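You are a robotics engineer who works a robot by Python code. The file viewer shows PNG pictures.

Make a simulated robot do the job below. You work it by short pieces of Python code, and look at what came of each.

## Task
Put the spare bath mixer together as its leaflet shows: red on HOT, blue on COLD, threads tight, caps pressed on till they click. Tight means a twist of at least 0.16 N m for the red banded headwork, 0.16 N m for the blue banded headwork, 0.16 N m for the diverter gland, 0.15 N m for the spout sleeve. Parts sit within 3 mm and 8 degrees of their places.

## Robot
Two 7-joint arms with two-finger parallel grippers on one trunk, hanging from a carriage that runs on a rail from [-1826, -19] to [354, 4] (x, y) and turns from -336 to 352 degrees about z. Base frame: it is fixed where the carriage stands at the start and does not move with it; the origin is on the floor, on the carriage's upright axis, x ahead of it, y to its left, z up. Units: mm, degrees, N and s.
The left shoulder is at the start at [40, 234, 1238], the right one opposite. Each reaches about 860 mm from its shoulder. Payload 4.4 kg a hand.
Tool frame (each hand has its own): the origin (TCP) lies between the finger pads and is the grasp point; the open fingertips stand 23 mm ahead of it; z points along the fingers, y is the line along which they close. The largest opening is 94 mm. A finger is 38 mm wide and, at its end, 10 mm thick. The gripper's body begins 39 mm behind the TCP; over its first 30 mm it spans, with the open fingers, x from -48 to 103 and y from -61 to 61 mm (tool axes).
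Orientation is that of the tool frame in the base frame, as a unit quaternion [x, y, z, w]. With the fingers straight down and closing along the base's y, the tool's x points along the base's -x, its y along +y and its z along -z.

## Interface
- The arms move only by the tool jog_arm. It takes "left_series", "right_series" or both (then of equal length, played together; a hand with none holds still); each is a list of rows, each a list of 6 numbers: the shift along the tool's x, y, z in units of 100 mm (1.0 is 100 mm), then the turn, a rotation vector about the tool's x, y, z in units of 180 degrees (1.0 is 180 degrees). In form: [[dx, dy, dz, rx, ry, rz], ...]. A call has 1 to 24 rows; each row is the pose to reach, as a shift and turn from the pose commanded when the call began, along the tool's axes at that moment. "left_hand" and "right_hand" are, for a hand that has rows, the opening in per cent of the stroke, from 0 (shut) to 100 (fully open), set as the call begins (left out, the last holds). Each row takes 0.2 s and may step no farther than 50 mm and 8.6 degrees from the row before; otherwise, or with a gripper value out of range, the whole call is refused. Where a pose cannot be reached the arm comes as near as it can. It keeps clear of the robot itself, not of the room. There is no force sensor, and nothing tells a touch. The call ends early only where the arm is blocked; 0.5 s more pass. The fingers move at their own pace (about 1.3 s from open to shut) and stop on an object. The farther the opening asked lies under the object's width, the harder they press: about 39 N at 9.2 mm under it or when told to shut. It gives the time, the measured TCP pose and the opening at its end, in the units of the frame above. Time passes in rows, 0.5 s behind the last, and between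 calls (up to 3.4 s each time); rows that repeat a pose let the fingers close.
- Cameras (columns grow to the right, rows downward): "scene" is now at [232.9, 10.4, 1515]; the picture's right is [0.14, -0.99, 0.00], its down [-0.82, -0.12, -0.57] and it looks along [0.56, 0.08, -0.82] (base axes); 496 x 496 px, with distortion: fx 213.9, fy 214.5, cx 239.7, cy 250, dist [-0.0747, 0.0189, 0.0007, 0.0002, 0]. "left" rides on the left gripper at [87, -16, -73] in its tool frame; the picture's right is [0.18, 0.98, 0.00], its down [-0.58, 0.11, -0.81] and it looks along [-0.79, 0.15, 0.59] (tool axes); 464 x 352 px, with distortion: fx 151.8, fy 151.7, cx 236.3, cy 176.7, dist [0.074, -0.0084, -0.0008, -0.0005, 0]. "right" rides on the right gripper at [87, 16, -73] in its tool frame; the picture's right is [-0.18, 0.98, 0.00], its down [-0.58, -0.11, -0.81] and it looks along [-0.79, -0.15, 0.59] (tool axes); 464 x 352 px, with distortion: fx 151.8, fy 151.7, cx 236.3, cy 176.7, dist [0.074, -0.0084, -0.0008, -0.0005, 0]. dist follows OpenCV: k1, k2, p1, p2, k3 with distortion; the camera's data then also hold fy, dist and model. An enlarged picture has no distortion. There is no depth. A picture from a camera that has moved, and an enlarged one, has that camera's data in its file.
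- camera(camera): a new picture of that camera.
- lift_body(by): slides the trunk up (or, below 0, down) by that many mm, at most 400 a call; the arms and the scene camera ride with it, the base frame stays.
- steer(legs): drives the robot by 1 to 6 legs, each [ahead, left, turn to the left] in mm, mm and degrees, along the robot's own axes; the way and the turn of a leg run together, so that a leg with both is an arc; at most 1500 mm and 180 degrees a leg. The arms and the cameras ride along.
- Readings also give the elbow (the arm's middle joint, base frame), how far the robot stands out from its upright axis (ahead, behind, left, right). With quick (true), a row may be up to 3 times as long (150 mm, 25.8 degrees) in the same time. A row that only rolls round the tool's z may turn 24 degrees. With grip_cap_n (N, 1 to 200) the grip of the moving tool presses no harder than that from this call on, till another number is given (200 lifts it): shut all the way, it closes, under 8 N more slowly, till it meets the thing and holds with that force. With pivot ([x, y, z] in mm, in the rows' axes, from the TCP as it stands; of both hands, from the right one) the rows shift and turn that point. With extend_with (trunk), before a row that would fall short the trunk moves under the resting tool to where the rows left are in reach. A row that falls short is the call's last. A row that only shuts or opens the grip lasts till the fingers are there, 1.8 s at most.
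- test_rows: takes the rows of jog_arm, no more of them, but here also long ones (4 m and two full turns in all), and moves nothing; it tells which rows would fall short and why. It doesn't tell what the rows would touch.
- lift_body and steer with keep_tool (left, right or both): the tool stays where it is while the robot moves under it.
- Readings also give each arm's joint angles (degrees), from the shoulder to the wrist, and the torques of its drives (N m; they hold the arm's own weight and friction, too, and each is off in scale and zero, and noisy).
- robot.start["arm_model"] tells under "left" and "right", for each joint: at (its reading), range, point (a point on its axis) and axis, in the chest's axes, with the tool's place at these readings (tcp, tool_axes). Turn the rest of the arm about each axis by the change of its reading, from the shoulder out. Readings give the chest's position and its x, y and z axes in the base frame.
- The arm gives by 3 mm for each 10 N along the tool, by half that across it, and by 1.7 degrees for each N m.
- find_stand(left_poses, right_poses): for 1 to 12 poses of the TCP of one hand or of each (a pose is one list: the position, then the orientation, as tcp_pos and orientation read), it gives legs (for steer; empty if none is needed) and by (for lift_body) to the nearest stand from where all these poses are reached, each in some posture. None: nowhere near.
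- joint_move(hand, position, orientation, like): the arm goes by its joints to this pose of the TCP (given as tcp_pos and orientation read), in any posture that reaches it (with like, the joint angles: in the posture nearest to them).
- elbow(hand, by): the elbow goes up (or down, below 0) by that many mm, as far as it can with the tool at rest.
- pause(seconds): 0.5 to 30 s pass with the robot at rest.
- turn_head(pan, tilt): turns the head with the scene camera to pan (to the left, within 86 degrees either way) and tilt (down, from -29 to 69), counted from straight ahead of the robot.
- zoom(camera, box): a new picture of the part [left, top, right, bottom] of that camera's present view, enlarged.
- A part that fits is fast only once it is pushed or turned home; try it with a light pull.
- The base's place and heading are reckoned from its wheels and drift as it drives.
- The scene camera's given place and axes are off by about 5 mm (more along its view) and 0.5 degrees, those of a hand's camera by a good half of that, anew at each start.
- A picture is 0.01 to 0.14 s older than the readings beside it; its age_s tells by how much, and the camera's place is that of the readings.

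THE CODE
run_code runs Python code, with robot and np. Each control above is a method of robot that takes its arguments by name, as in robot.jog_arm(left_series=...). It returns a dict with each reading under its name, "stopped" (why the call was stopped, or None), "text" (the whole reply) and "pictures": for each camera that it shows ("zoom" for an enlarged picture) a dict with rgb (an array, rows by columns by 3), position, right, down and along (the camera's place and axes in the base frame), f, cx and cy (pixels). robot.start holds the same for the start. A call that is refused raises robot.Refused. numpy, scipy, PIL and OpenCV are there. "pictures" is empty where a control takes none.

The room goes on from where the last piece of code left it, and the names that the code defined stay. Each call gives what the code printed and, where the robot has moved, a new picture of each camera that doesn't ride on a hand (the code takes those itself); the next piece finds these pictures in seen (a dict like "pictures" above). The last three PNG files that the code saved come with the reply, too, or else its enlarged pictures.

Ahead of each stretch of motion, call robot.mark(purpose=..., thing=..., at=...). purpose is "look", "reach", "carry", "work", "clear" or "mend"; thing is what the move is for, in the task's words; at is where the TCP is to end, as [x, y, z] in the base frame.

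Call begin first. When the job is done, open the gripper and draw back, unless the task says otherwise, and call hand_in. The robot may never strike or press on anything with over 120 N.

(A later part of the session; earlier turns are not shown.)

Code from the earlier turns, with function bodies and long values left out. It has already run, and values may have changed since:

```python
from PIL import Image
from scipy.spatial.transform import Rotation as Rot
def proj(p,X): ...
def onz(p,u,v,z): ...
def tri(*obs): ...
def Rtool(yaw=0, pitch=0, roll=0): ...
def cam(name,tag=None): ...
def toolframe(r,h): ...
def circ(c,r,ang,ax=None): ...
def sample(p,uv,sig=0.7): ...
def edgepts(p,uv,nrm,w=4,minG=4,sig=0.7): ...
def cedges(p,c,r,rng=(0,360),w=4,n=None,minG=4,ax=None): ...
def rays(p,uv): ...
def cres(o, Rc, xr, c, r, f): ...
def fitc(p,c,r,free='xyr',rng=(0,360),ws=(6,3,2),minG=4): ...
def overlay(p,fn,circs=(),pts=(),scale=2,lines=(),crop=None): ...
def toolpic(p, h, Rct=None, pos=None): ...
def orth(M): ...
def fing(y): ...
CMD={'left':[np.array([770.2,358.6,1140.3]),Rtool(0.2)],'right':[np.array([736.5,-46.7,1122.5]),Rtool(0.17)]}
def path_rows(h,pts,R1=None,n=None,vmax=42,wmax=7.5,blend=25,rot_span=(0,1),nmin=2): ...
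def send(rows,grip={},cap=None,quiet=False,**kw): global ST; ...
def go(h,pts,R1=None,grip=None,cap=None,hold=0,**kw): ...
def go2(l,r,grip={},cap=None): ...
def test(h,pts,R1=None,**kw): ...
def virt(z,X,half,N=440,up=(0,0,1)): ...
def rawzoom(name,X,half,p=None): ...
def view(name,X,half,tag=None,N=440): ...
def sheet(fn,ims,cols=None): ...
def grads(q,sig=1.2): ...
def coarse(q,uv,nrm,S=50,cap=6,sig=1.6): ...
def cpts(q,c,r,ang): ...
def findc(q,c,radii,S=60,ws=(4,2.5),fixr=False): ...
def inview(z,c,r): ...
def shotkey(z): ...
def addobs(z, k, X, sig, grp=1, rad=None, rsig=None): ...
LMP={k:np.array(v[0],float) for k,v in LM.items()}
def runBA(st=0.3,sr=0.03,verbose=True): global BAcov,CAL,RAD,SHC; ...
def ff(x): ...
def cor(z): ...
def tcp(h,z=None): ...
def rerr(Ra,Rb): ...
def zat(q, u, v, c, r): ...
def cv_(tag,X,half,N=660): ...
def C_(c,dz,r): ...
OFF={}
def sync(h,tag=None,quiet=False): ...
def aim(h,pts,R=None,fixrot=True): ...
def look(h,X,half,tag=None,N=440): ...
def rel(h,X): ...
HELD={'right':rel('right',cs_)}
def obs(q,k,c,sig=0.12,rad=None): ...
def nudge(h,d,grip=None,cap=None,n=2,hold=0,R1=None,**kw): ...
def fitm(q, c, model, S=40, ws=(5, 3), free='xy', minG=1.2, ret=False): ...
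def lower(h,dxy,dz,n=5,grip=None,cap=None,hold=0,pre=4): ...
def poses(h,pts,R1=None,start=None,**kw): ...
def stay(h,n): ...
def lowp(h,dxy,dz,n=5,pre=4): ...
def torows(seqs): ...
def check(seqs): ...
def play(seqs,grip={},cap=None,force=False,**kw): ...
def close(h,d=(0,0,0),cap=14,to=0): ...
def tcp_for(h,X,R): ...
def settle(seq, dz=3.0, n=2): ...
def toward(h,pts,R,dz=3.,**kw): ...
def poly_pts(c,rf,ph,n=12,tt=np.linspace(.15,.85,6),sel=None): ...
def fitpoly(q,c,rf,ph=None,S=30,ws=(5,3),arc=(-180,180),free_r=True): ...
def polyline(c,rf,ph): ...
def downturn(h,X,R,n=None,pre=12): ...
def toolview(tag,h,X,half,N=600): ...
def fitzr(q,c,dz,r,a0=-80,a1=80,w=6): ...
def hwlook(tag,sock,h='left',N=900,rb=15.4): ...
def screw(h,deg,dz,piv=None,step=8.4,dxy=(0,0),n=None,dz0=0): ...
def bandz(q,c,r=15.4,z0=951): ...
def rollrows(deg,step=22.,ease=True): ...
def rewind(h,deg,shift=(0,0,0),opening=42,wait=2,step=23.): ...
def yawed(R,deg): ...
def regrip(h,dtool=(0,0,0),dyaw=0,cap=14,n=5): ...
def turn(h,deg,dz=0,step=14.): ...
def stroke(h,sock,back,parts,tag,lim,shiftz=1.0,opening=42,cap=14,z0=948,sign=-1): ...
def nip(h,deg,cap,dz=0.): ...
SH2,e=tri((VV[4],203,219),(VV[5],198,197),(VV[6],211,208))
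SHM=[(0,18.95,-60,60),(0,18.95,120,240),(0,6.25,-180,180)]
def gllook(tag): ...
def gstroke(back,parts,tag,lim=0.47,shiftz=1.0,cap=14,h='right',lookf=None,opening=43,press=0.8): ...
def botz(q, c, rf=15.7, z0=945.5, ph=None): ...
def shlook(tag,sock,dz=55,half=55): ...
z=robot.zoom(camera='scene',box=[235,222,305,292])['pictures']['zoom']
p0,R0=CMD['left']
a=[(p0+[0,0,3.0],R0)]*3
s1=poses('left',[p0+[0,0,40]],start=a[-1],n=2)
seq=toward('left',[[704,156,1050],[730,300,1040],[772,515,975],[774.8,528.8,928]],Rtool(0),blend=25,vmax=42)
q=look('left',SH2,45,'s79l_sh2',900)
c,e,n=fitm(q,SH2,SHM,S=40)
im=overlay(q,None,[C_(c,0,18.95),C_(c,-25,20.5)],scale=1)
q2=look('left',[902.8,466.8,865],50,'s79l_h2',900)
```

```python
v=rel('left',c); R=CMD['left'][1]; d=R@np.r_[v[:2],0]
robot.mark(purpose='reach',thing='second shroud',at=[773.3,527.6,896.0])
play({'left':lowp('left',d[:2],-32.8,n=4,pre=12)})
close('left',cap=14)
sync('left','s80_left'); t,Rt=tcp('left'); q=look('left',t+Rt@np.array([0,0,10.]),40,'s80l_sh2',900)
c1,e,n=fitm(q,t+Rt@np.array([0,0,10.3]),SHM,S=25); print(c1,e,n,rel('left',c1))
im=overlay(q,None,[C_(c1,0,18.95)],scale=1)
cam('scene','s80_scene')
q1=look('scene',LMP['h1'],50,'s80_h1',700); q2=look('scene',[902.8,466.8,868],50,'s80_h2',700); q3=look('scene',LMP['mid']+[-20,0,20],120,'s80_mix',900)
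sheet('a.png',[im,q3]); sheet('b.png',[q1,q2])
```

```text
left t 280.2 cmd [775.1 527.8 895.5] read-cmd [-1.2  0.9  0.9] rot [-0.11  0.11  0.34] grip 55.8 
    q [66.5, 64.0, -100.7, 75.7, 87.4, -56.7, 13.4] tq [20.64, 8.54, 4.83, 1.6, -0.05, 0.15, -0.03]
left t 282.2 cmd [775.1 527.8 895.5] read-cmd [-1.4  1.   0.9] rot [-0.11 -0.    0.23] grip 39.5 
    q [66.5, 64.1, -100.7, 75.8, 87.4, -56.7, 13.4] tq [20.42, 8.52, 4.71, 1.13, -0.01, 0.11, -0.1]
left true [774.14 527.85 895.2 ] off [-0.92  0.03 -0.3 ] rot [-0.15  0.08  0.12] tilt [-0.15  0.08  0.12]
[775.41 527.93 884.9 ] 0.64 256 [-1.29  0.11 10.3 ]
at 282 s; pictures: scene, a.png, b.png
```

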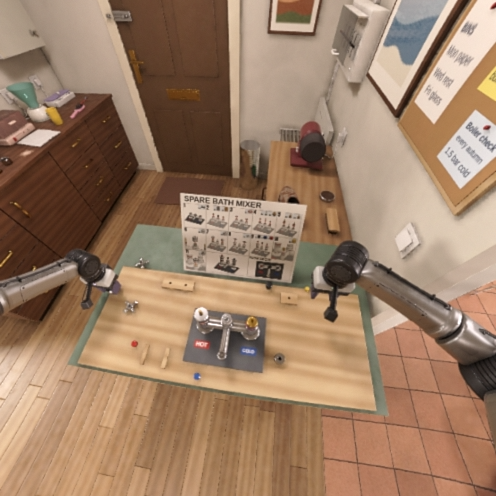

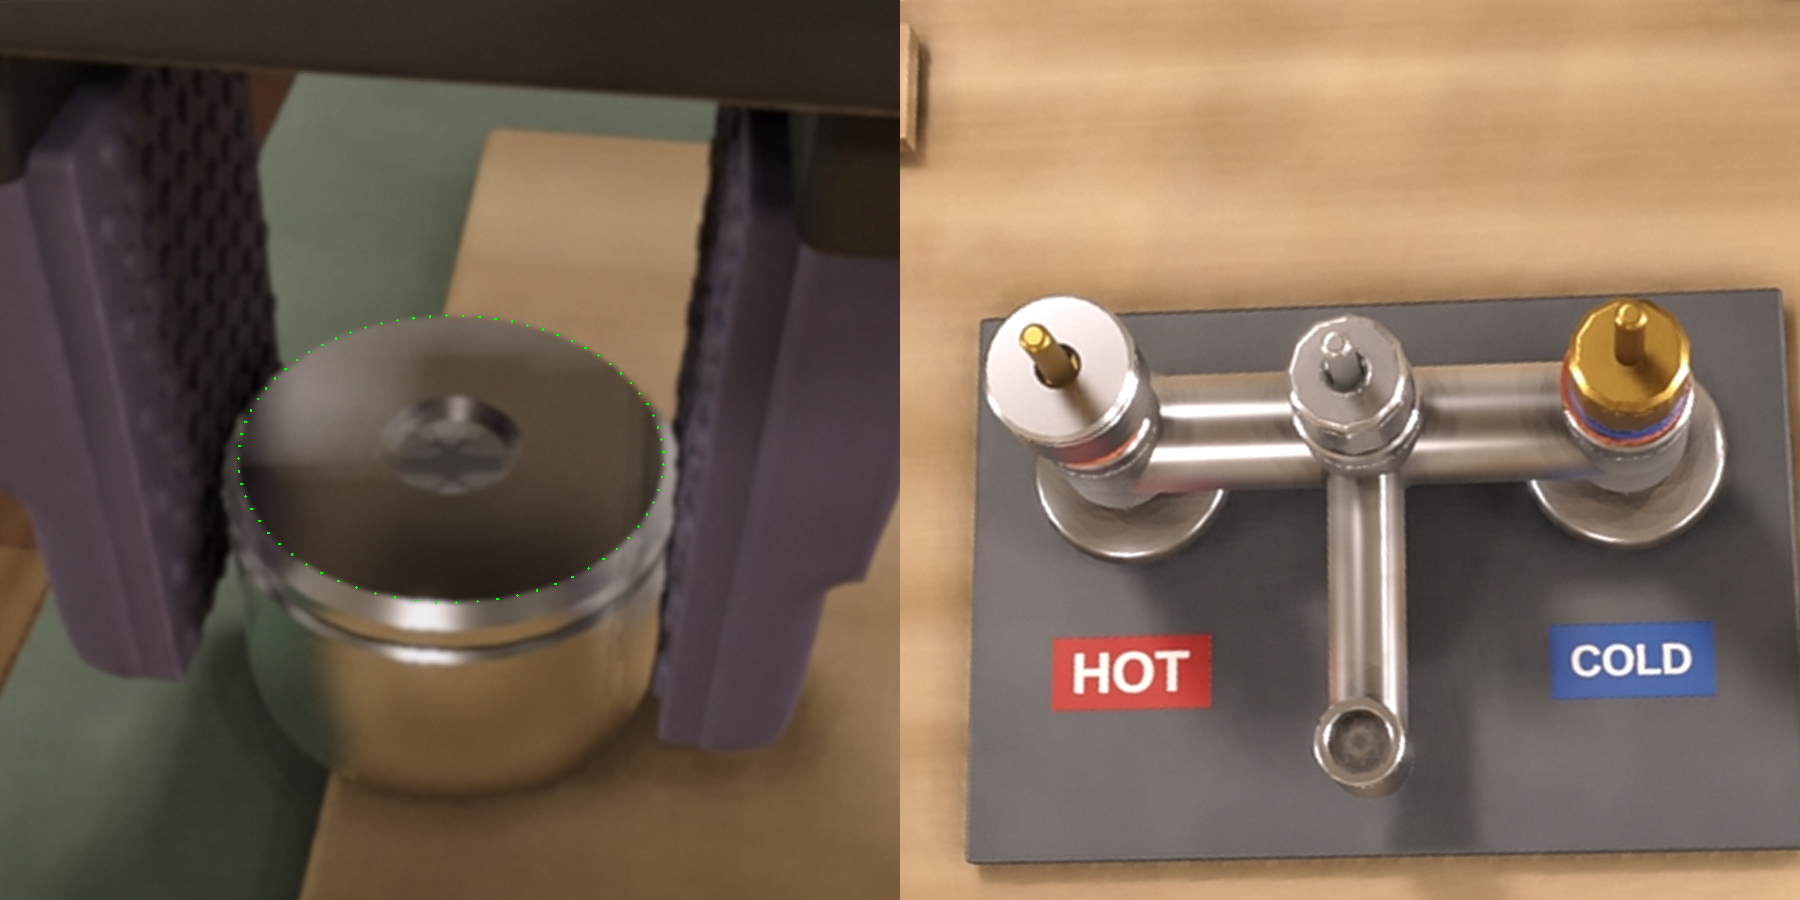

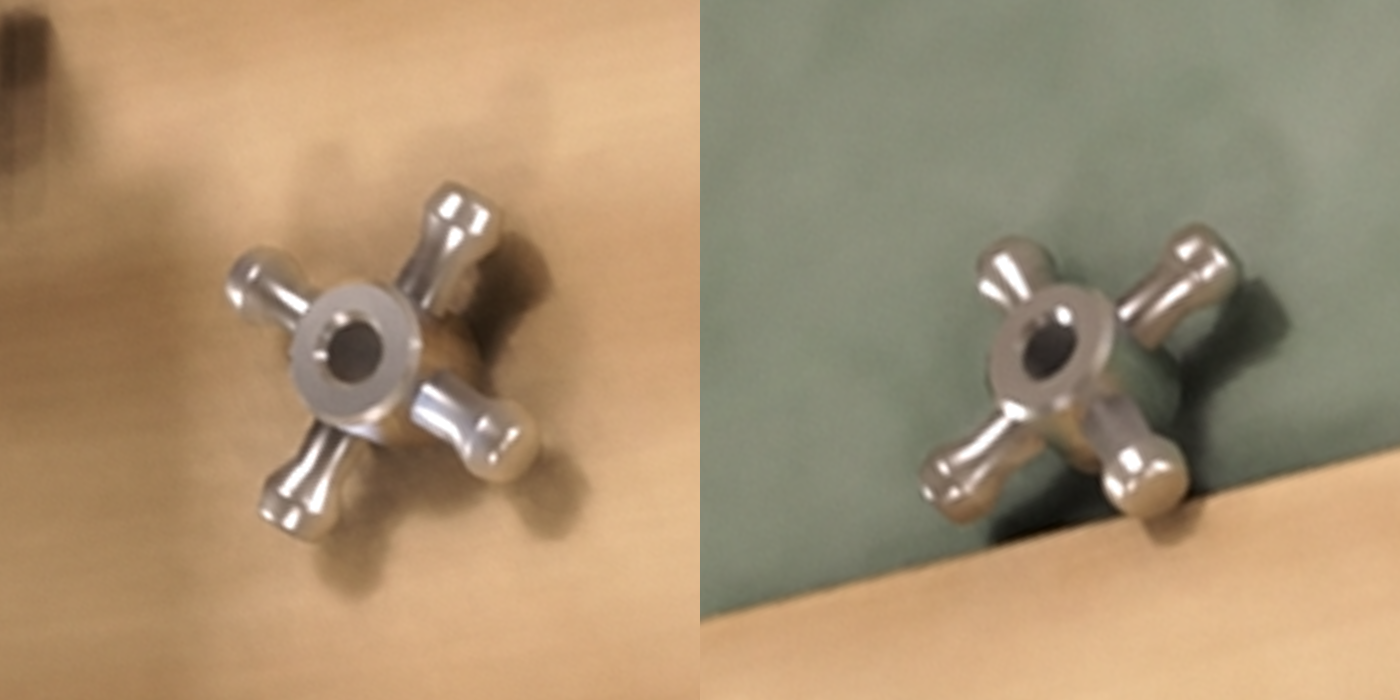

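```python
c2,e,n=fitm(q,c1,SHM,S=0,free='xyz'); print(rel('left',c2),e)
HELD['left']=np.array([-0.8,0.1,10.5])
OFF['left']=(np.array([-0.3,0.3,-0.3]),np.eye(3))
X=tcp_for('left',[LMP['cold'][0],LMP['cold'][1],1043.5],Rtool(0)); print(X)
robot.mark(purpose='carry',thing='second shroud',at=[float(x) for x in X.round(1)])
seq=toward('left',[[774.2,527.8,960],[745,330,1066],[712,140,1071],[X[0],X[1]+4,1070],X],Rtool(0),blend=25,vmax=42)
print(len(seq),[s[0].round(0) for s in seq])
play({'left':seq})
q,ch,c1,im=shlook('s81l_cold','cold'); sheet('a.png',[im])
```

```text
[-1.28  0.12 10.29] 0.65
[ 702.64    2.19 1054.  ]
20 [array([775., 528., 904.]), array([775., 528., 927.]), array([773., 519., 961.]), array([768., 486., 983.]), array([ 763.,  450., 1002.]), array([ 758.,  415., 1021.]), array([ 753.,  379., 1040.]), array([ 747.,  344., 1058.]), array([ 741.,  305., 1067.]), array([ 734.,  265., 1068.]), array([ 727.,  225., 1069.]), array([ 720.,  185., 1070.]), array([ 714.,  144., 1071.]), array([ 710.,  104., 1071.]), array([ 707.,   63., 1071.]), array([ 704.,   28., 1070.]), array([ 703.,    6., 1065.]), array([ 703.,    2., 1057.]), array([ 703.,    2., 1056.]), array([ 703.,    2., 1054.])]
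left t 286.5 cmd [ 702.9    1.9 1054.3] read-cmd [ 1.9  0.6 -1. ] rot [-0.11  0.11  0.34] grip 39.5 
    q [80.8, 18.4, -96.8, 110.4, 78.4, -83.9, 93.1] tq [25.39, 0.02, 6.33, 3.01, -0.03, 0.22, -0.12]
left true [ 703.5     3.12 1053.17] off [ 0.55  1.24 -1.13] rot [-0.1   0.17  0.2 ] tilt [-0.1   0.17  0.2 ]
headwork [704.54   2.95 975.12] 25.850286514913314 0.039 33
cold [708.57   3.46 941.82] 0.55 105
shroud [ 704.26    3.21 1042.66] [ 704.79    3.11 1042.66] 0.76 need [-0.26 -0.15] [3.78 0.35]
at 286 s; pictures: scene, a.png
```

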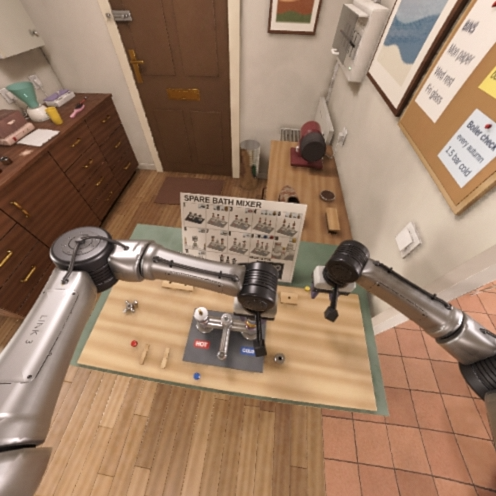

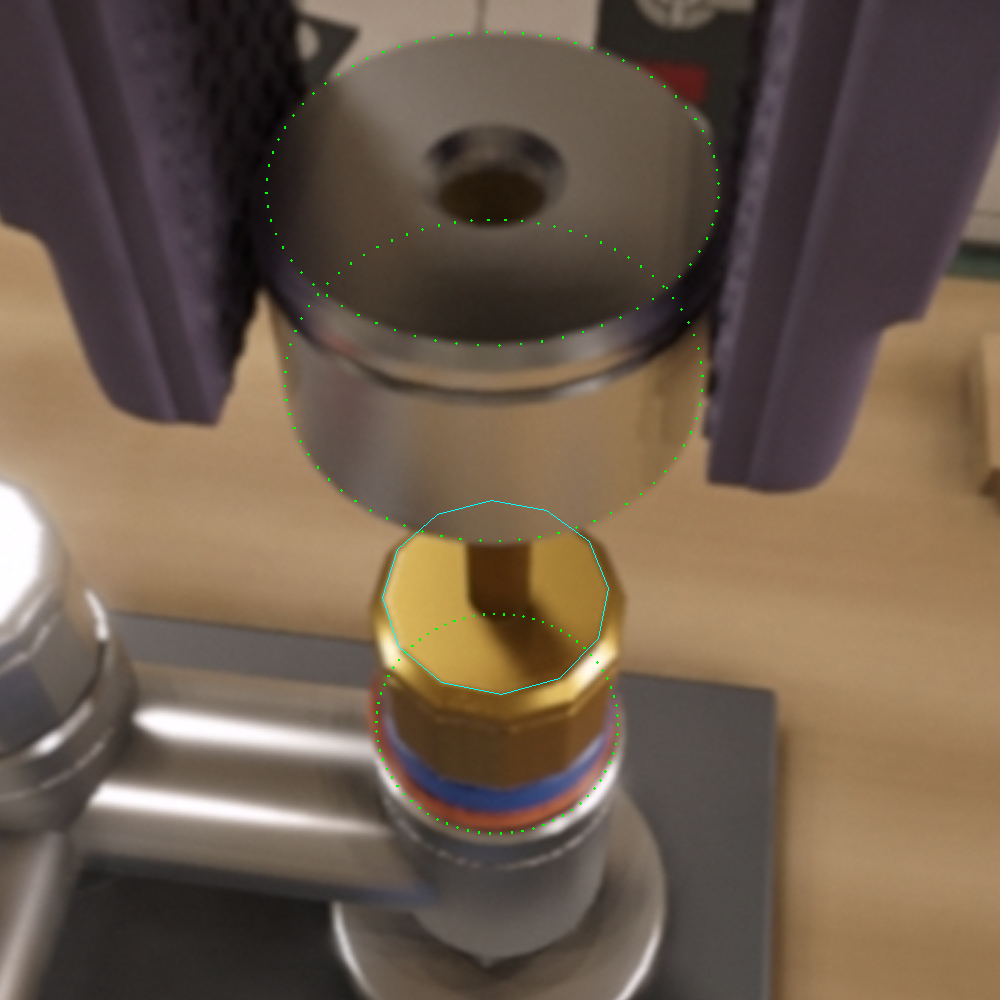

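```python
robot.mark(purpose='carry',thing='second shroud',at=[703.5,3.0,990.5])
p=CMD['left'][0]
seq=poses('left',[p+[0.1,-0.1,-20],p+[0.3,0,-63.0]],n=8,blend=3)
print([round(s[0][2]-p[2],1) for s in seq])
play({'left':seq})
sync('left','s82_left'); t,Rt=tcp('left'); top=t+Rt@HELD['left']
q=look('left',top+[0,0,-8],45,'s82l_cold',900); c1,e,n=fitm(q,top,SHM,S=15); print(c1,e,rel('left',c1))
sheet('a.png',[overlay(q,None,[C_(c1,0,18.95)],scale=1)])
```

```text
[np.float64(-2.7), np.float64(-9.5), np.float64(-20.5), np.float64(-31.5), np.float64(-42.5), np.float64(-53.5), np.float64(-60.3), np.float64(-63.0)]
left t 288.3 cmd [703.2   1.9 991.3] read-cmd [0.3 0.5 0.2] rot [-0.11 -0.    0.23] grip 39.5 
    q [75.7, 17.5, -101.1, 106.4, 72.3, -79.4, 91.8] tq [23.67, 0.23, 4.94, 3.69, -0.14, 0.33, -0.02]
left true [703.04   3.04 991.76] off [-0.2   1.16  0.46] rot [-0.14  0.17  0.05] tilt [-0.14  0.17  0.05]
[704.4    3.11 981.26] 0.51 [-1.38  0.09 10.5 ]
at 288 s; pictures: scene, a.png
```

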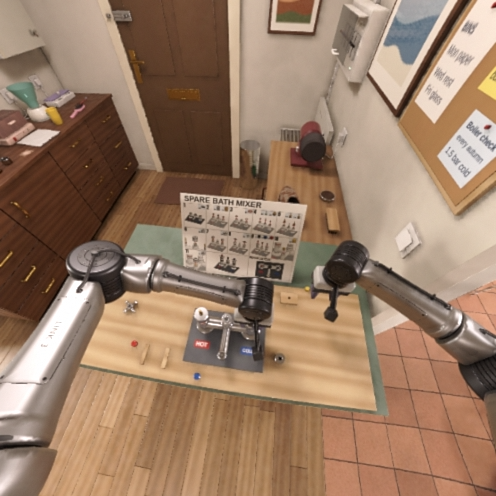

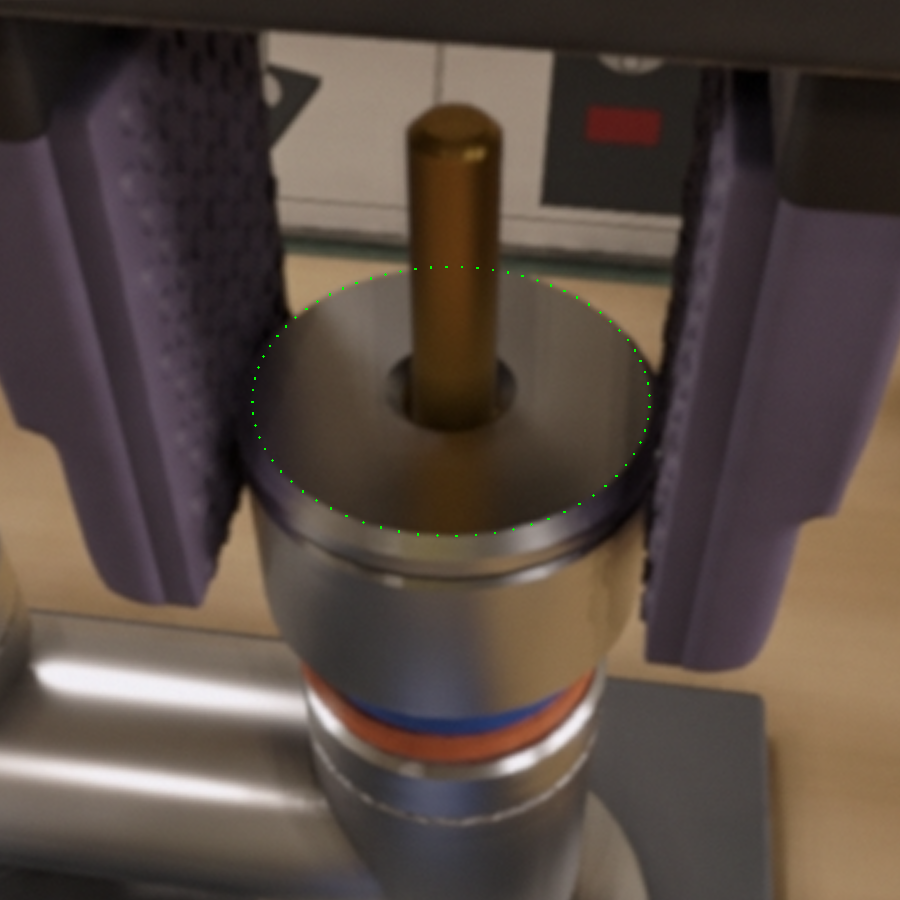

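```python
p=cam('left','s82b_left')
Image.fromarray(p['rgb']).resize((1392,1056),Image.LANCZOS).save('a.png')
# rectified top views of handles from the scene pictures
def topview(q,c,half,z,N=600):
    xs=np.linspace(half,-half,N); X,Y=np.meshgrid(xs,xs,indexing='ij')
    P=np.stack([c[0]+X,c[1]+Y,np.full_like(X,z)],-1).reshape(-1,3); uv=proj(q,P).reshape(N,N,2).astype(np.float32)
    import cv2
    return cv2.remap(q['rgb'],uv[...,0],uv[...,1],cv2.INTER_CUBIC)
q1=cv_('s80_h1',LMP['h1'],50,700); q2=cv_('s80_h2',[902.8,466.8,868],50,700); q3=cv_('s2l_h1',LMP['h1'],50,700)
sheet('b.png',[topview(q1,LMP['h1'],40,870),topview(q2,[902.8,466.8],40,860),topview(q3,LMP['h1'],40,870)])
cam('scene','s82_scene'); z=look('scene',CMD['right'][0],60,'s82_rf',800); sheet('c.png',[z])
```

```text
at 288 s; pictures: a.png, b.png, c.png
```

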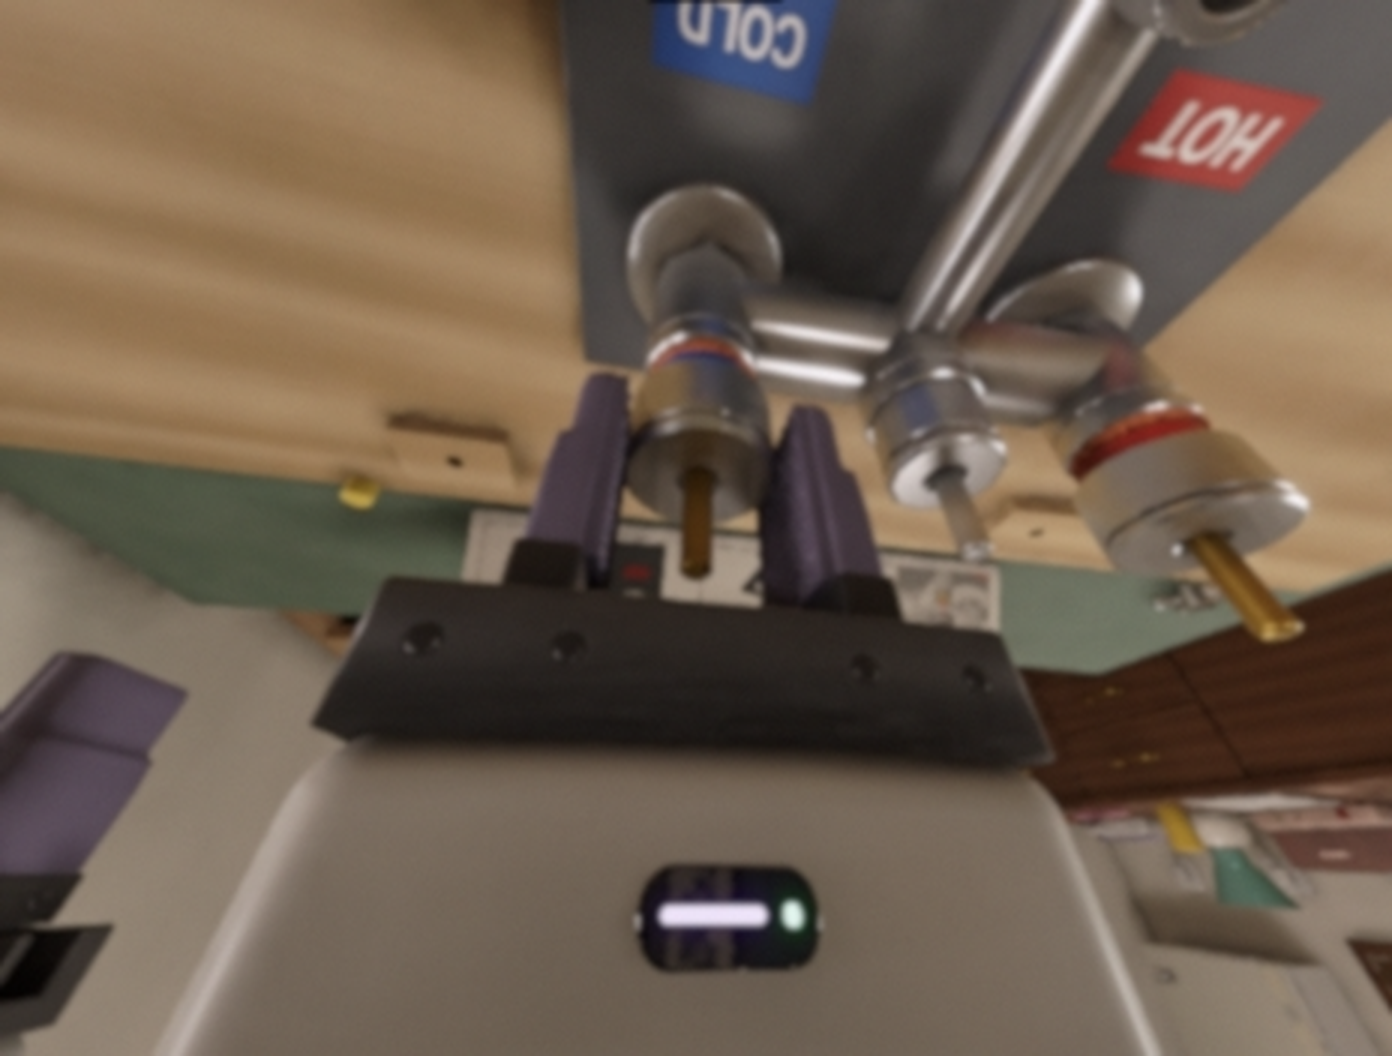

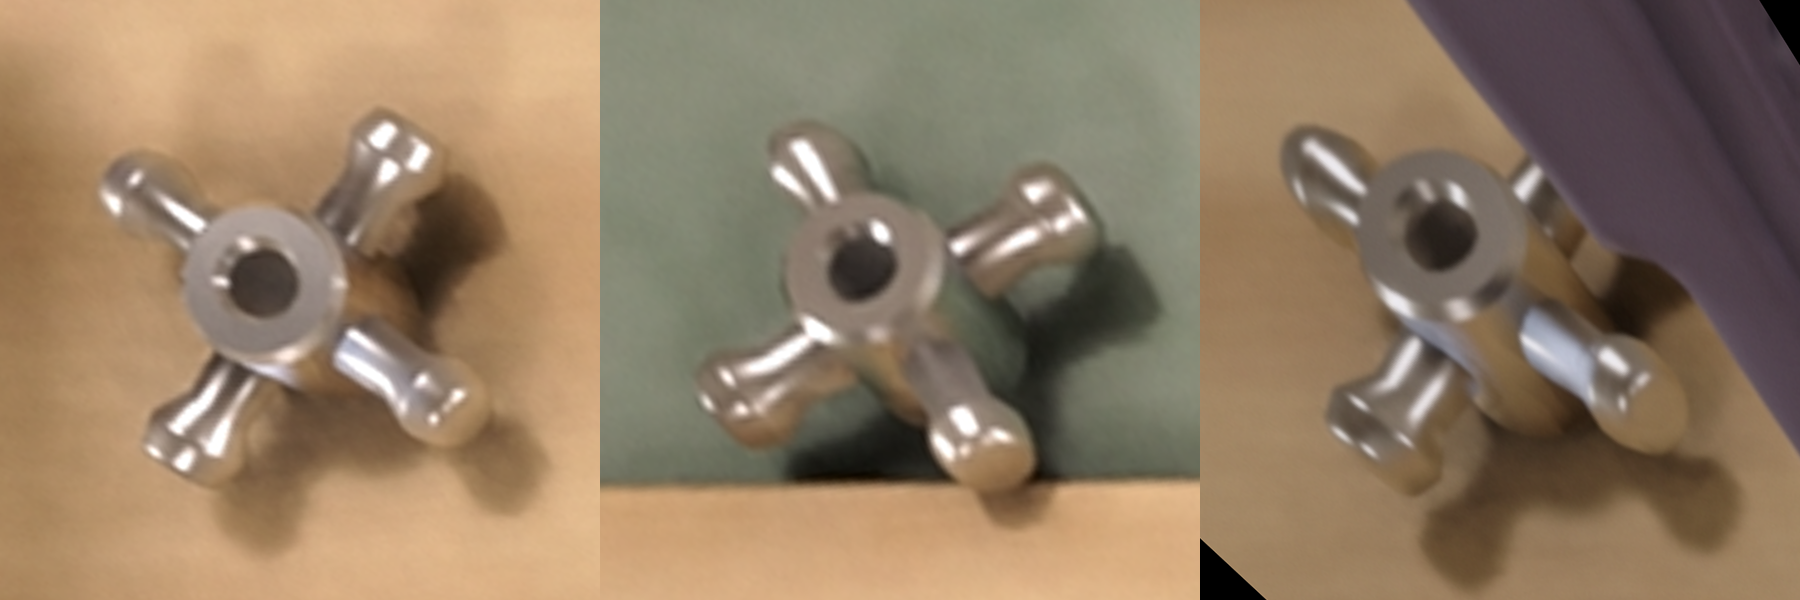

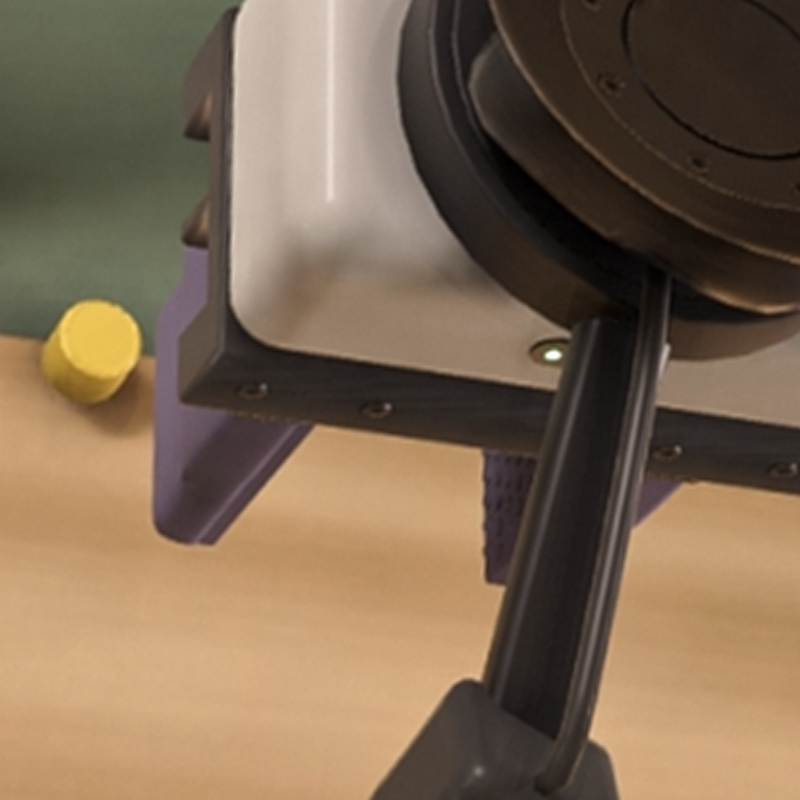

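```python
sync('right','s82_right'); tl,Rl=tcp('left'); tr,Rr=tcp('right')
cam('left')
qa=look('left',tr+[0,25,-5],45,'s82l_rf',800); qb=look('right',tl+[0,-25,-5],45,'s82r_lf',800)
def rect(t,R,y): return np.array([t+R@np.array(v) for v in [(-19,y,-20),(-19,y,23),(19,y,23),(19,y,-20)]])
sheet('a.png',[overlay(qa,None,lines=[rect(tr,Rr,31)],scale=1),overlay(qb,None,lines=[rect(tl,Rl,-30)],scale=1)])
```

```text
right true [ 800.18 -190.62 1029.91] off [-0.32 -0.32 -0.59] rot [0.19 0.11 0.11] tilt [0.19 0.06 0.11]
at 288 s; pictures: a.png
```

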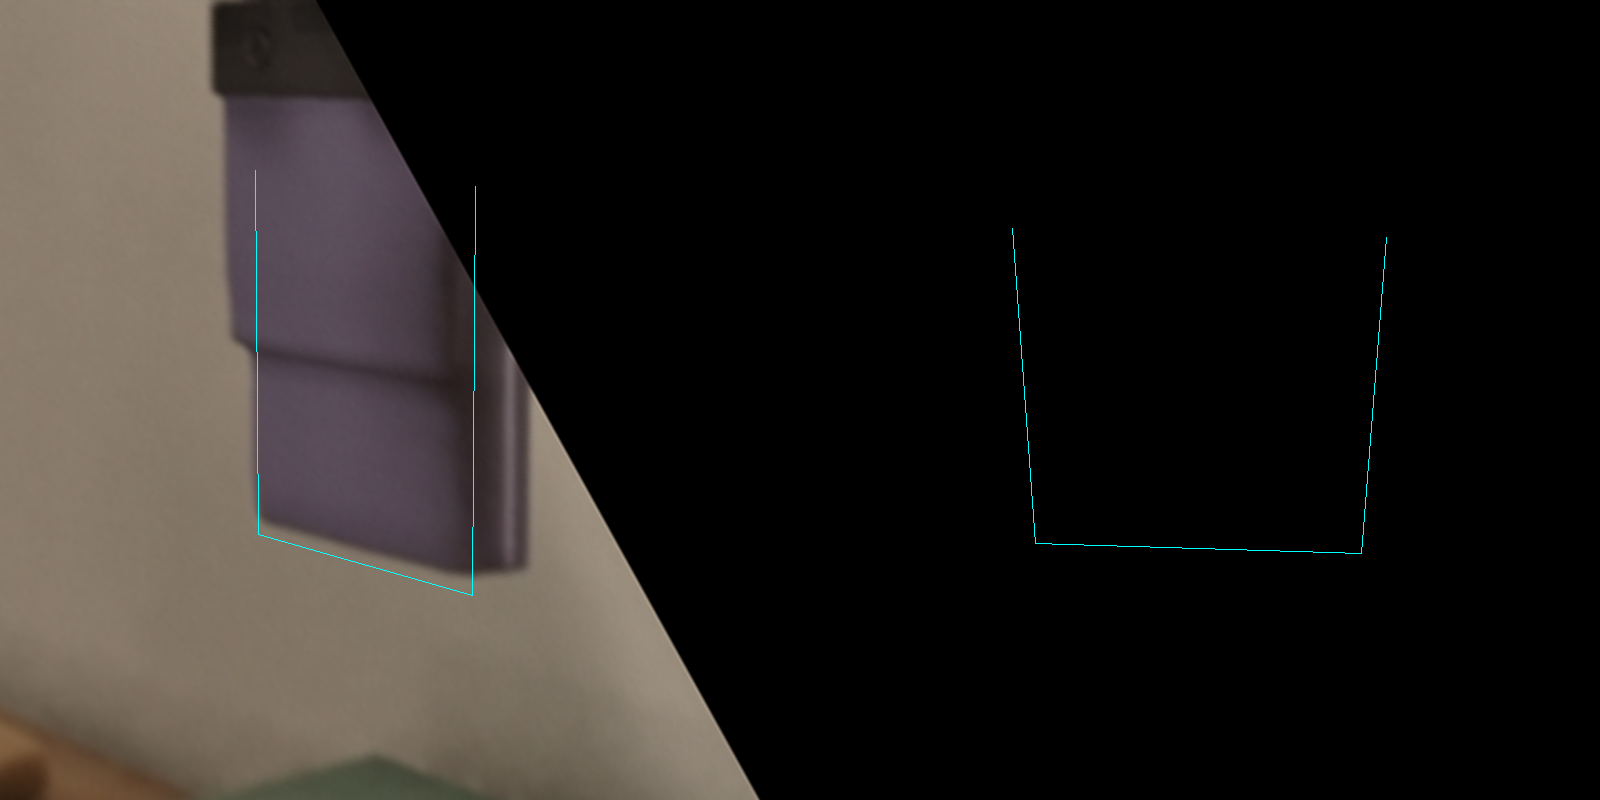

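```python
p0,R0=CMD['left']
robot.mark(purpose='clear',thing='second shroud on COLD',at=[703.2,2.0,1050.0])
a=[(p0+[0,0,0.5],R0)]*3
s1=poses('left',[p0+[0,0,40]],start=a[-1],n=2)
play({'left':a+s1},grip={'left':62})
OFF['left']=(np.array([-0.5,0.5,0.3]),np.eye(3))
robot.mark(purpose='reach',thing='first cross handle',at=[719.6,431.5,922.0])
seq=toward('left',[[703.5,6,1052],[708,200,1052],[719,420,975],[719.6,431.5,922]],Rtool(10),blend=22,vmax=42)
print(len(seq),[s[0].round(0) for s in seq])
play({'left':seq})
sync('left','s83_left'); q=look('left',LMP['h1']+[0,0,-5],45,'s83l_h1',1000)
cam('scene','s83_scene'); q3=look('scene',LMP['mid']+[-20,0,20],120,'s83_mix',1000)
sheet('a.png',[q,q3])
```

```text
left t 290.2 cmd [ 703.2    1.9 1031.3] read-cmd [-1.1  2.3 -2.1] rot [-0.11 -0.    0.23] grip 61.5 
    q [78.6, 18.3, -98.3, 109.3, 75.7, -82.4, 92.6] tq [24.87, -1.01, 5.88, 3.45, 0.05, 0.17, -0.14]
17 [array([ 704.,    4., 1040.]), array([ 704.,   21., 1051.]), array([ 705.,   57., 1052.]), array([ 706.,   96., 1052.]), array([ 707.,  136., 1052.]), array([ 708.,  176., 1052.]), array([ 709.,  215., 1046.]), array([ 711.,  253., 1033.]), array([ 713.,  290., 1020.]), array([ 715.,  328., 1007.]), array([717., 365., 994.]), array([719., 403., 980.]), array([720., 424., 954.]), array([720., 429., 933.]), array([720., 431., 925.]), array([720., 431., 923.]), array([720., 431., 922.])]
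left t 294.1 cmd [720.1 431.  921.7] read-cmd [1.1 2.6 0.1] rot [0.31 0.37 0.1 ] grip 61.5 
    q [70.9, 68.3, -105.4, 100.7, 75.2, -59.6, 47.3] tq [17.64, 5.72, 5.19, 2.46, 0.0, 0.18, 0.0]
left true [720.24 433.01 922.9 ] off [0.14 2.01 1.2 ] rot [0.19 0.32 0.14] tilt [ 0.22  0.3  10.14]
at 294 s; pictures: scene, a.png
```

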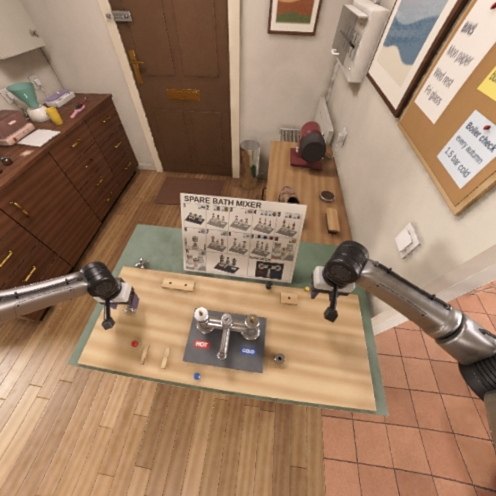

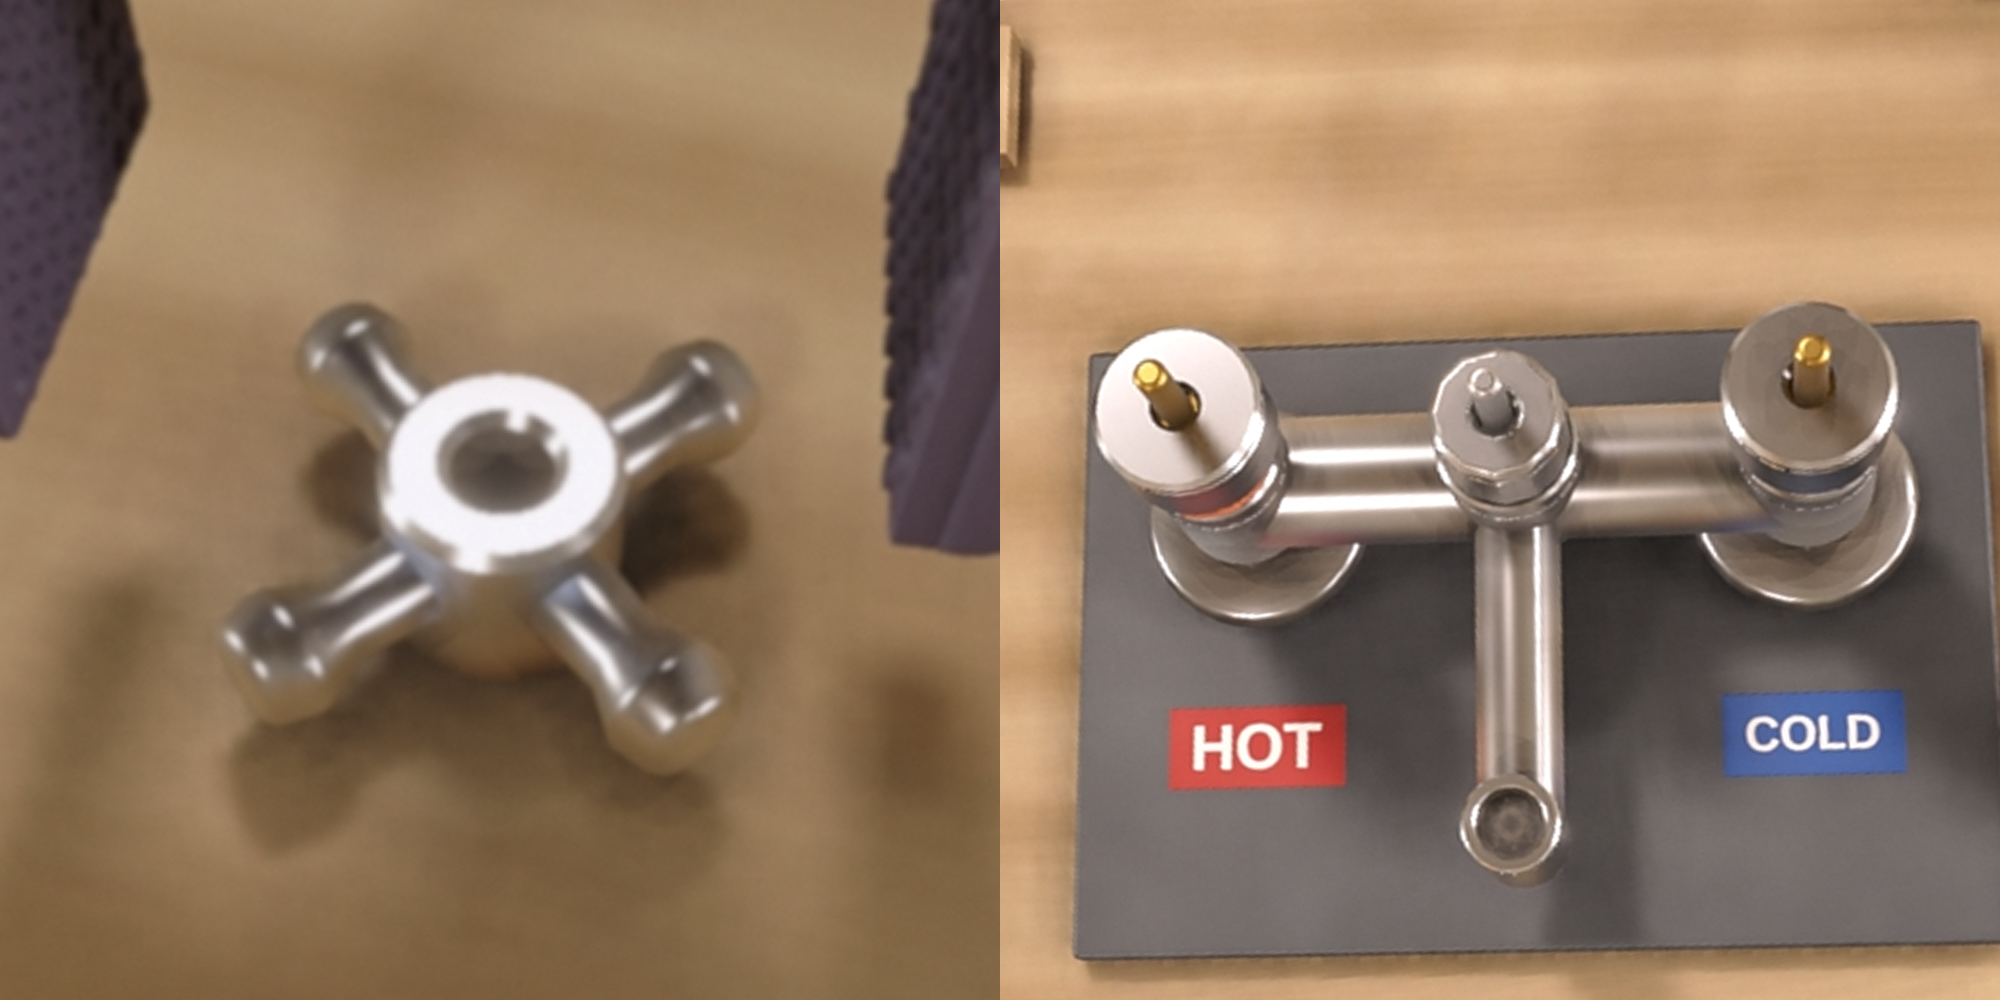

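```python
c,rr,e=findc(q,LMP['h1'],[9.6,5.5],S=30); print(c,rr,e,rel('left',c))
qs=cv_('s80_h1',LMP['h1'],50,700); cs,rs,es=findc(qs,LMP['h1'],[9.6,5.5],S=30); print(cs,rs,es)
print(tri((q,*proj(q,c)),(qs,*proj(qs,cs))))
B=[(355,360),(698,398),(280,655),(668,705)]
for z in (871,872.5,874):
    P=np.array([onz(q,u,v,z) for u,v in B]); print(z,P.mean(0),np.linalg.norm(P[:,:2]-P.mean(0)[:2],axis=1),np.degrees(np.arctan2(*(P[:,:2]-P.mean(0)[:2]).T[::-1])))
def hmodel(c,yaw,Rh=np.eye(3),za=-7.2,rb=24.3,rbulb=6.2):
    L=[]; a=np.radians(np.arange(0,361,10.))
    L.append(np.c_[9.6*np.cos(a),9.6*np.sin(a),0*a]); L.append(np.c_[5.5*np.cos(a),5.5*np.sin(a),0*a]); L.append(np.c_[10.7*np.cos(a),10.7*np.sin(a),0*a-19.3])
    for k in range(4):
        Rk=Rot.from_euler('z',yaw+90*k,degrees=True).as_matrix()
        L.append(np.c_[rb+0*a,rbulb*np.cos(a),za+rbulb*np.sin(a)]@Rk.T)
        L.append(np.c_[28.4+0*a,3.5*np.cos(a),za+3.5*np.sin(a)]@Rk.T)
        L.append(np.array([[10.7,0,za],[28.4,0,za]])@Rk.T)
    return [l@Rh.T+c for l in L]
sheet('a.png',[overlay(q,None,lines=hmodel(c,-35),scale=1)])
```

```text
[720.24 431.48 879.71] [9.98 5.77] 0.5604155188167976 [ 0.06 -1.69 43.19]
[719.66 431.63 879.71] [9.77 5.73] 0.45873413172226174
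(array([719.46, 431.18, 880.65]), [0.1, 0.1])
871 [720.06 431.6  871.  ] [24.13 24.08 23.99 24.09] [  54.77  -34.68  145.39 -125.45]
872.5 [719.04 431.26 872.5 ] [23.83 23.78 23.7  23.8 ] [  54.77  -34.68  145.39 -125.45]
874 [718.02 430.93 874.  ] [23.54 23.49 23.41 23.51] [  54.77  -34.68  145.39 -125.45]
at 294 s; pictures: a.png
```

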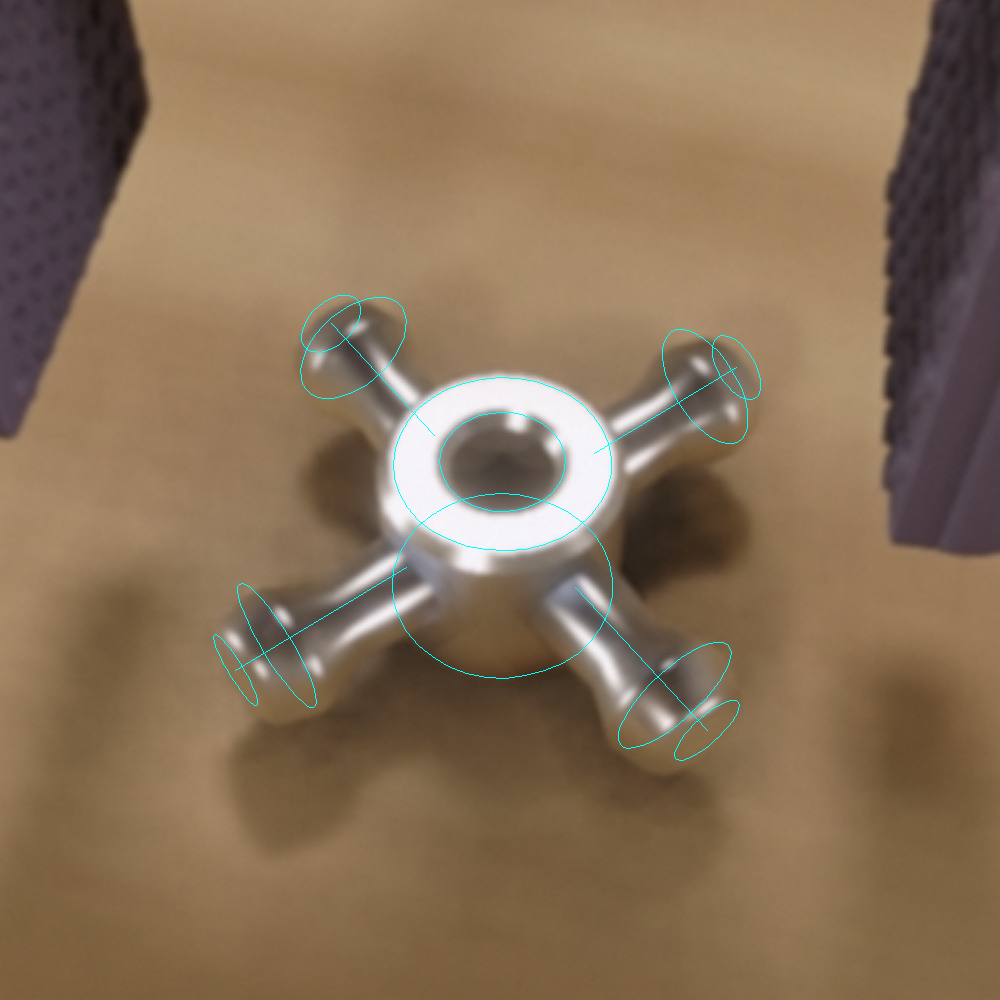

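```python
ch=onz(q,*proj(q,c),880.3); v=rel('left',ch); print(ch,v); R=CMD['left'][1]; d=R@np.r_[v[:2],0]
t,_=tcp('left'); dz=887.2-t[2]
robot.mark(purpose='reach',thing='first cross handle',at=[float(ch[0]),float(ch[1]),887.2])
play({'left':lowp('left',d[:2]+[0.4,0.3],dz,n=4,pre=12)})
sync('left','s84_left'); q=look('left',ch+[0,0,-5],45,'s84l_h1',900); c,rr,e=findc(q,ch,[9.9,5.75],S=30); print(c,rr,e,rel('left',c))
sheet('a.png',[overlay(q,None,lines=hmodel(c,-35,za=-9.8),scale=1)])
```

```text
[719.81 431.34 880.3 ] [ 0.52 -1.75 42.6 ]
left t 295.2 cmd [720.3 429.5 886. ] read-cmd [-0.8  2.1 -1.1] rot [0.31 0.37 0.1 ] grip 61.5 
    q [67.1, 65.5, -105.8, 96.7, 73.8, -55.7, 47.5] tq [17.95, 7.82, 4.53, 2.78, -0.03, 0.18, -0.15]
left true [719.32 431.16 887.31] off [-0.98  1.67  1.32] rot [ 0.3   0.42 -0.05] tilt [0.34 0.4  9.95]
[719.82 432.16 880.3 ] [9.79 5.96] 0.6434126137695124 [-0.72  0.86  7.01]
at 295 s; pictures: scene, a.png
```

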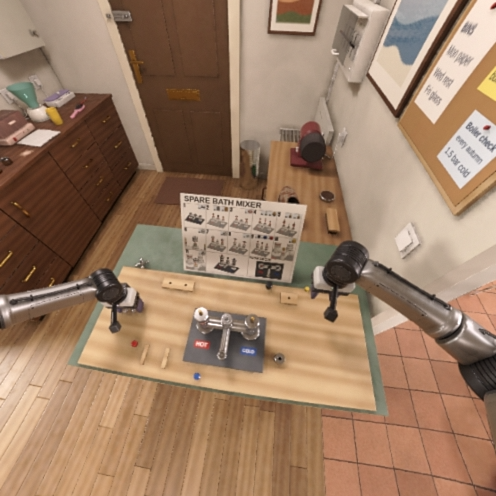

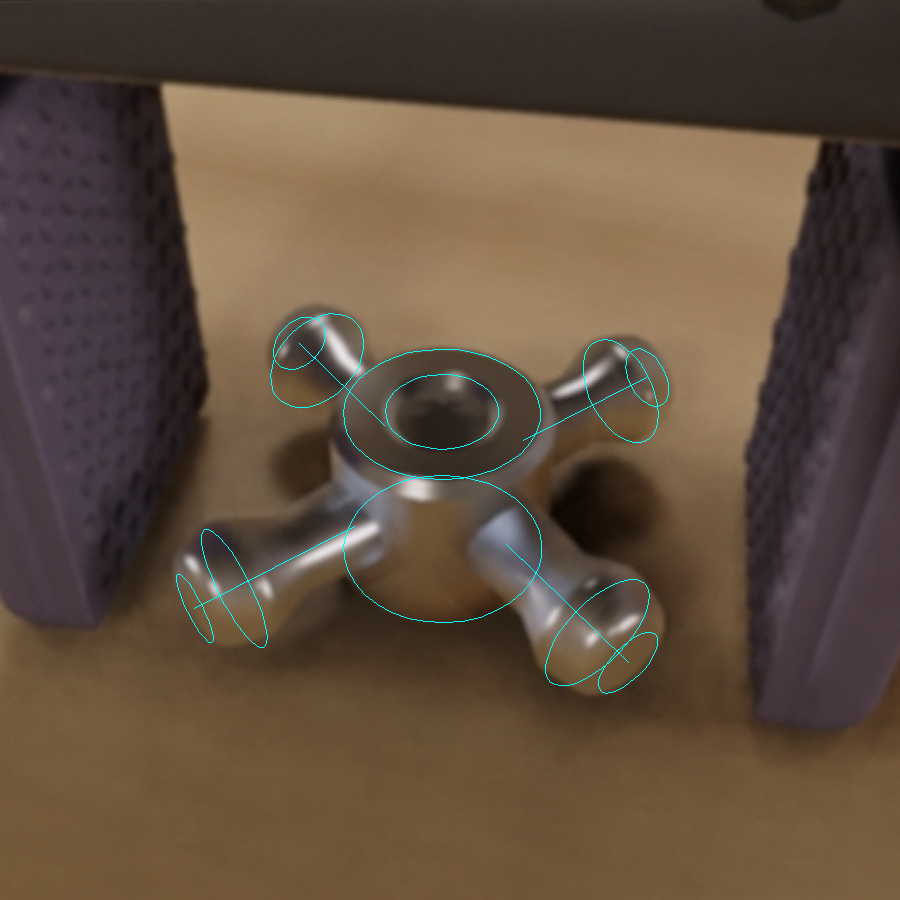

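```python
close('left',cap=14)
sync('left','s85_left'); t,Rt=tcp('left'); top=t+Rt@np.array([-0.5,0,7.0]); q=look('left',top+[0,0,-5],45,'s85l_h1',1000); c,rr,e=findc(q,top,[9.9,5.8],S=30); print(c,rr,e,rel('left',c))
sheet('a.png',[overlay(q,None,lines=hmodel(c,-35,za=-9.0,rbulb=6.5),scale=1)])
```

```text
left t 297.3 cmd [720.3 429.5 886. ] read-cmd [-1.5  1.8  0.2] rot [-0.25  0.21  0.1 ] grip 45.2 
    q [66.9, 65.7, -105.7, 96.7, 74.1, -55.3, 47.1] tq [17.8, 7.7, 5.1, 2.58, 0.09, 0.13, -0.1]
left true [719.88 431.87 885.96] off [-0.42  2.38 -0.04] rot [-0.24  0.19  0.01] tilt [-0.22  0.21 10.01]
[720.71 432.27 878.95] [9.78 5.97] 0.6406938358510229 [-0.92  0.27  7.  ]
at 297 s; pictures: scene, a.png
```

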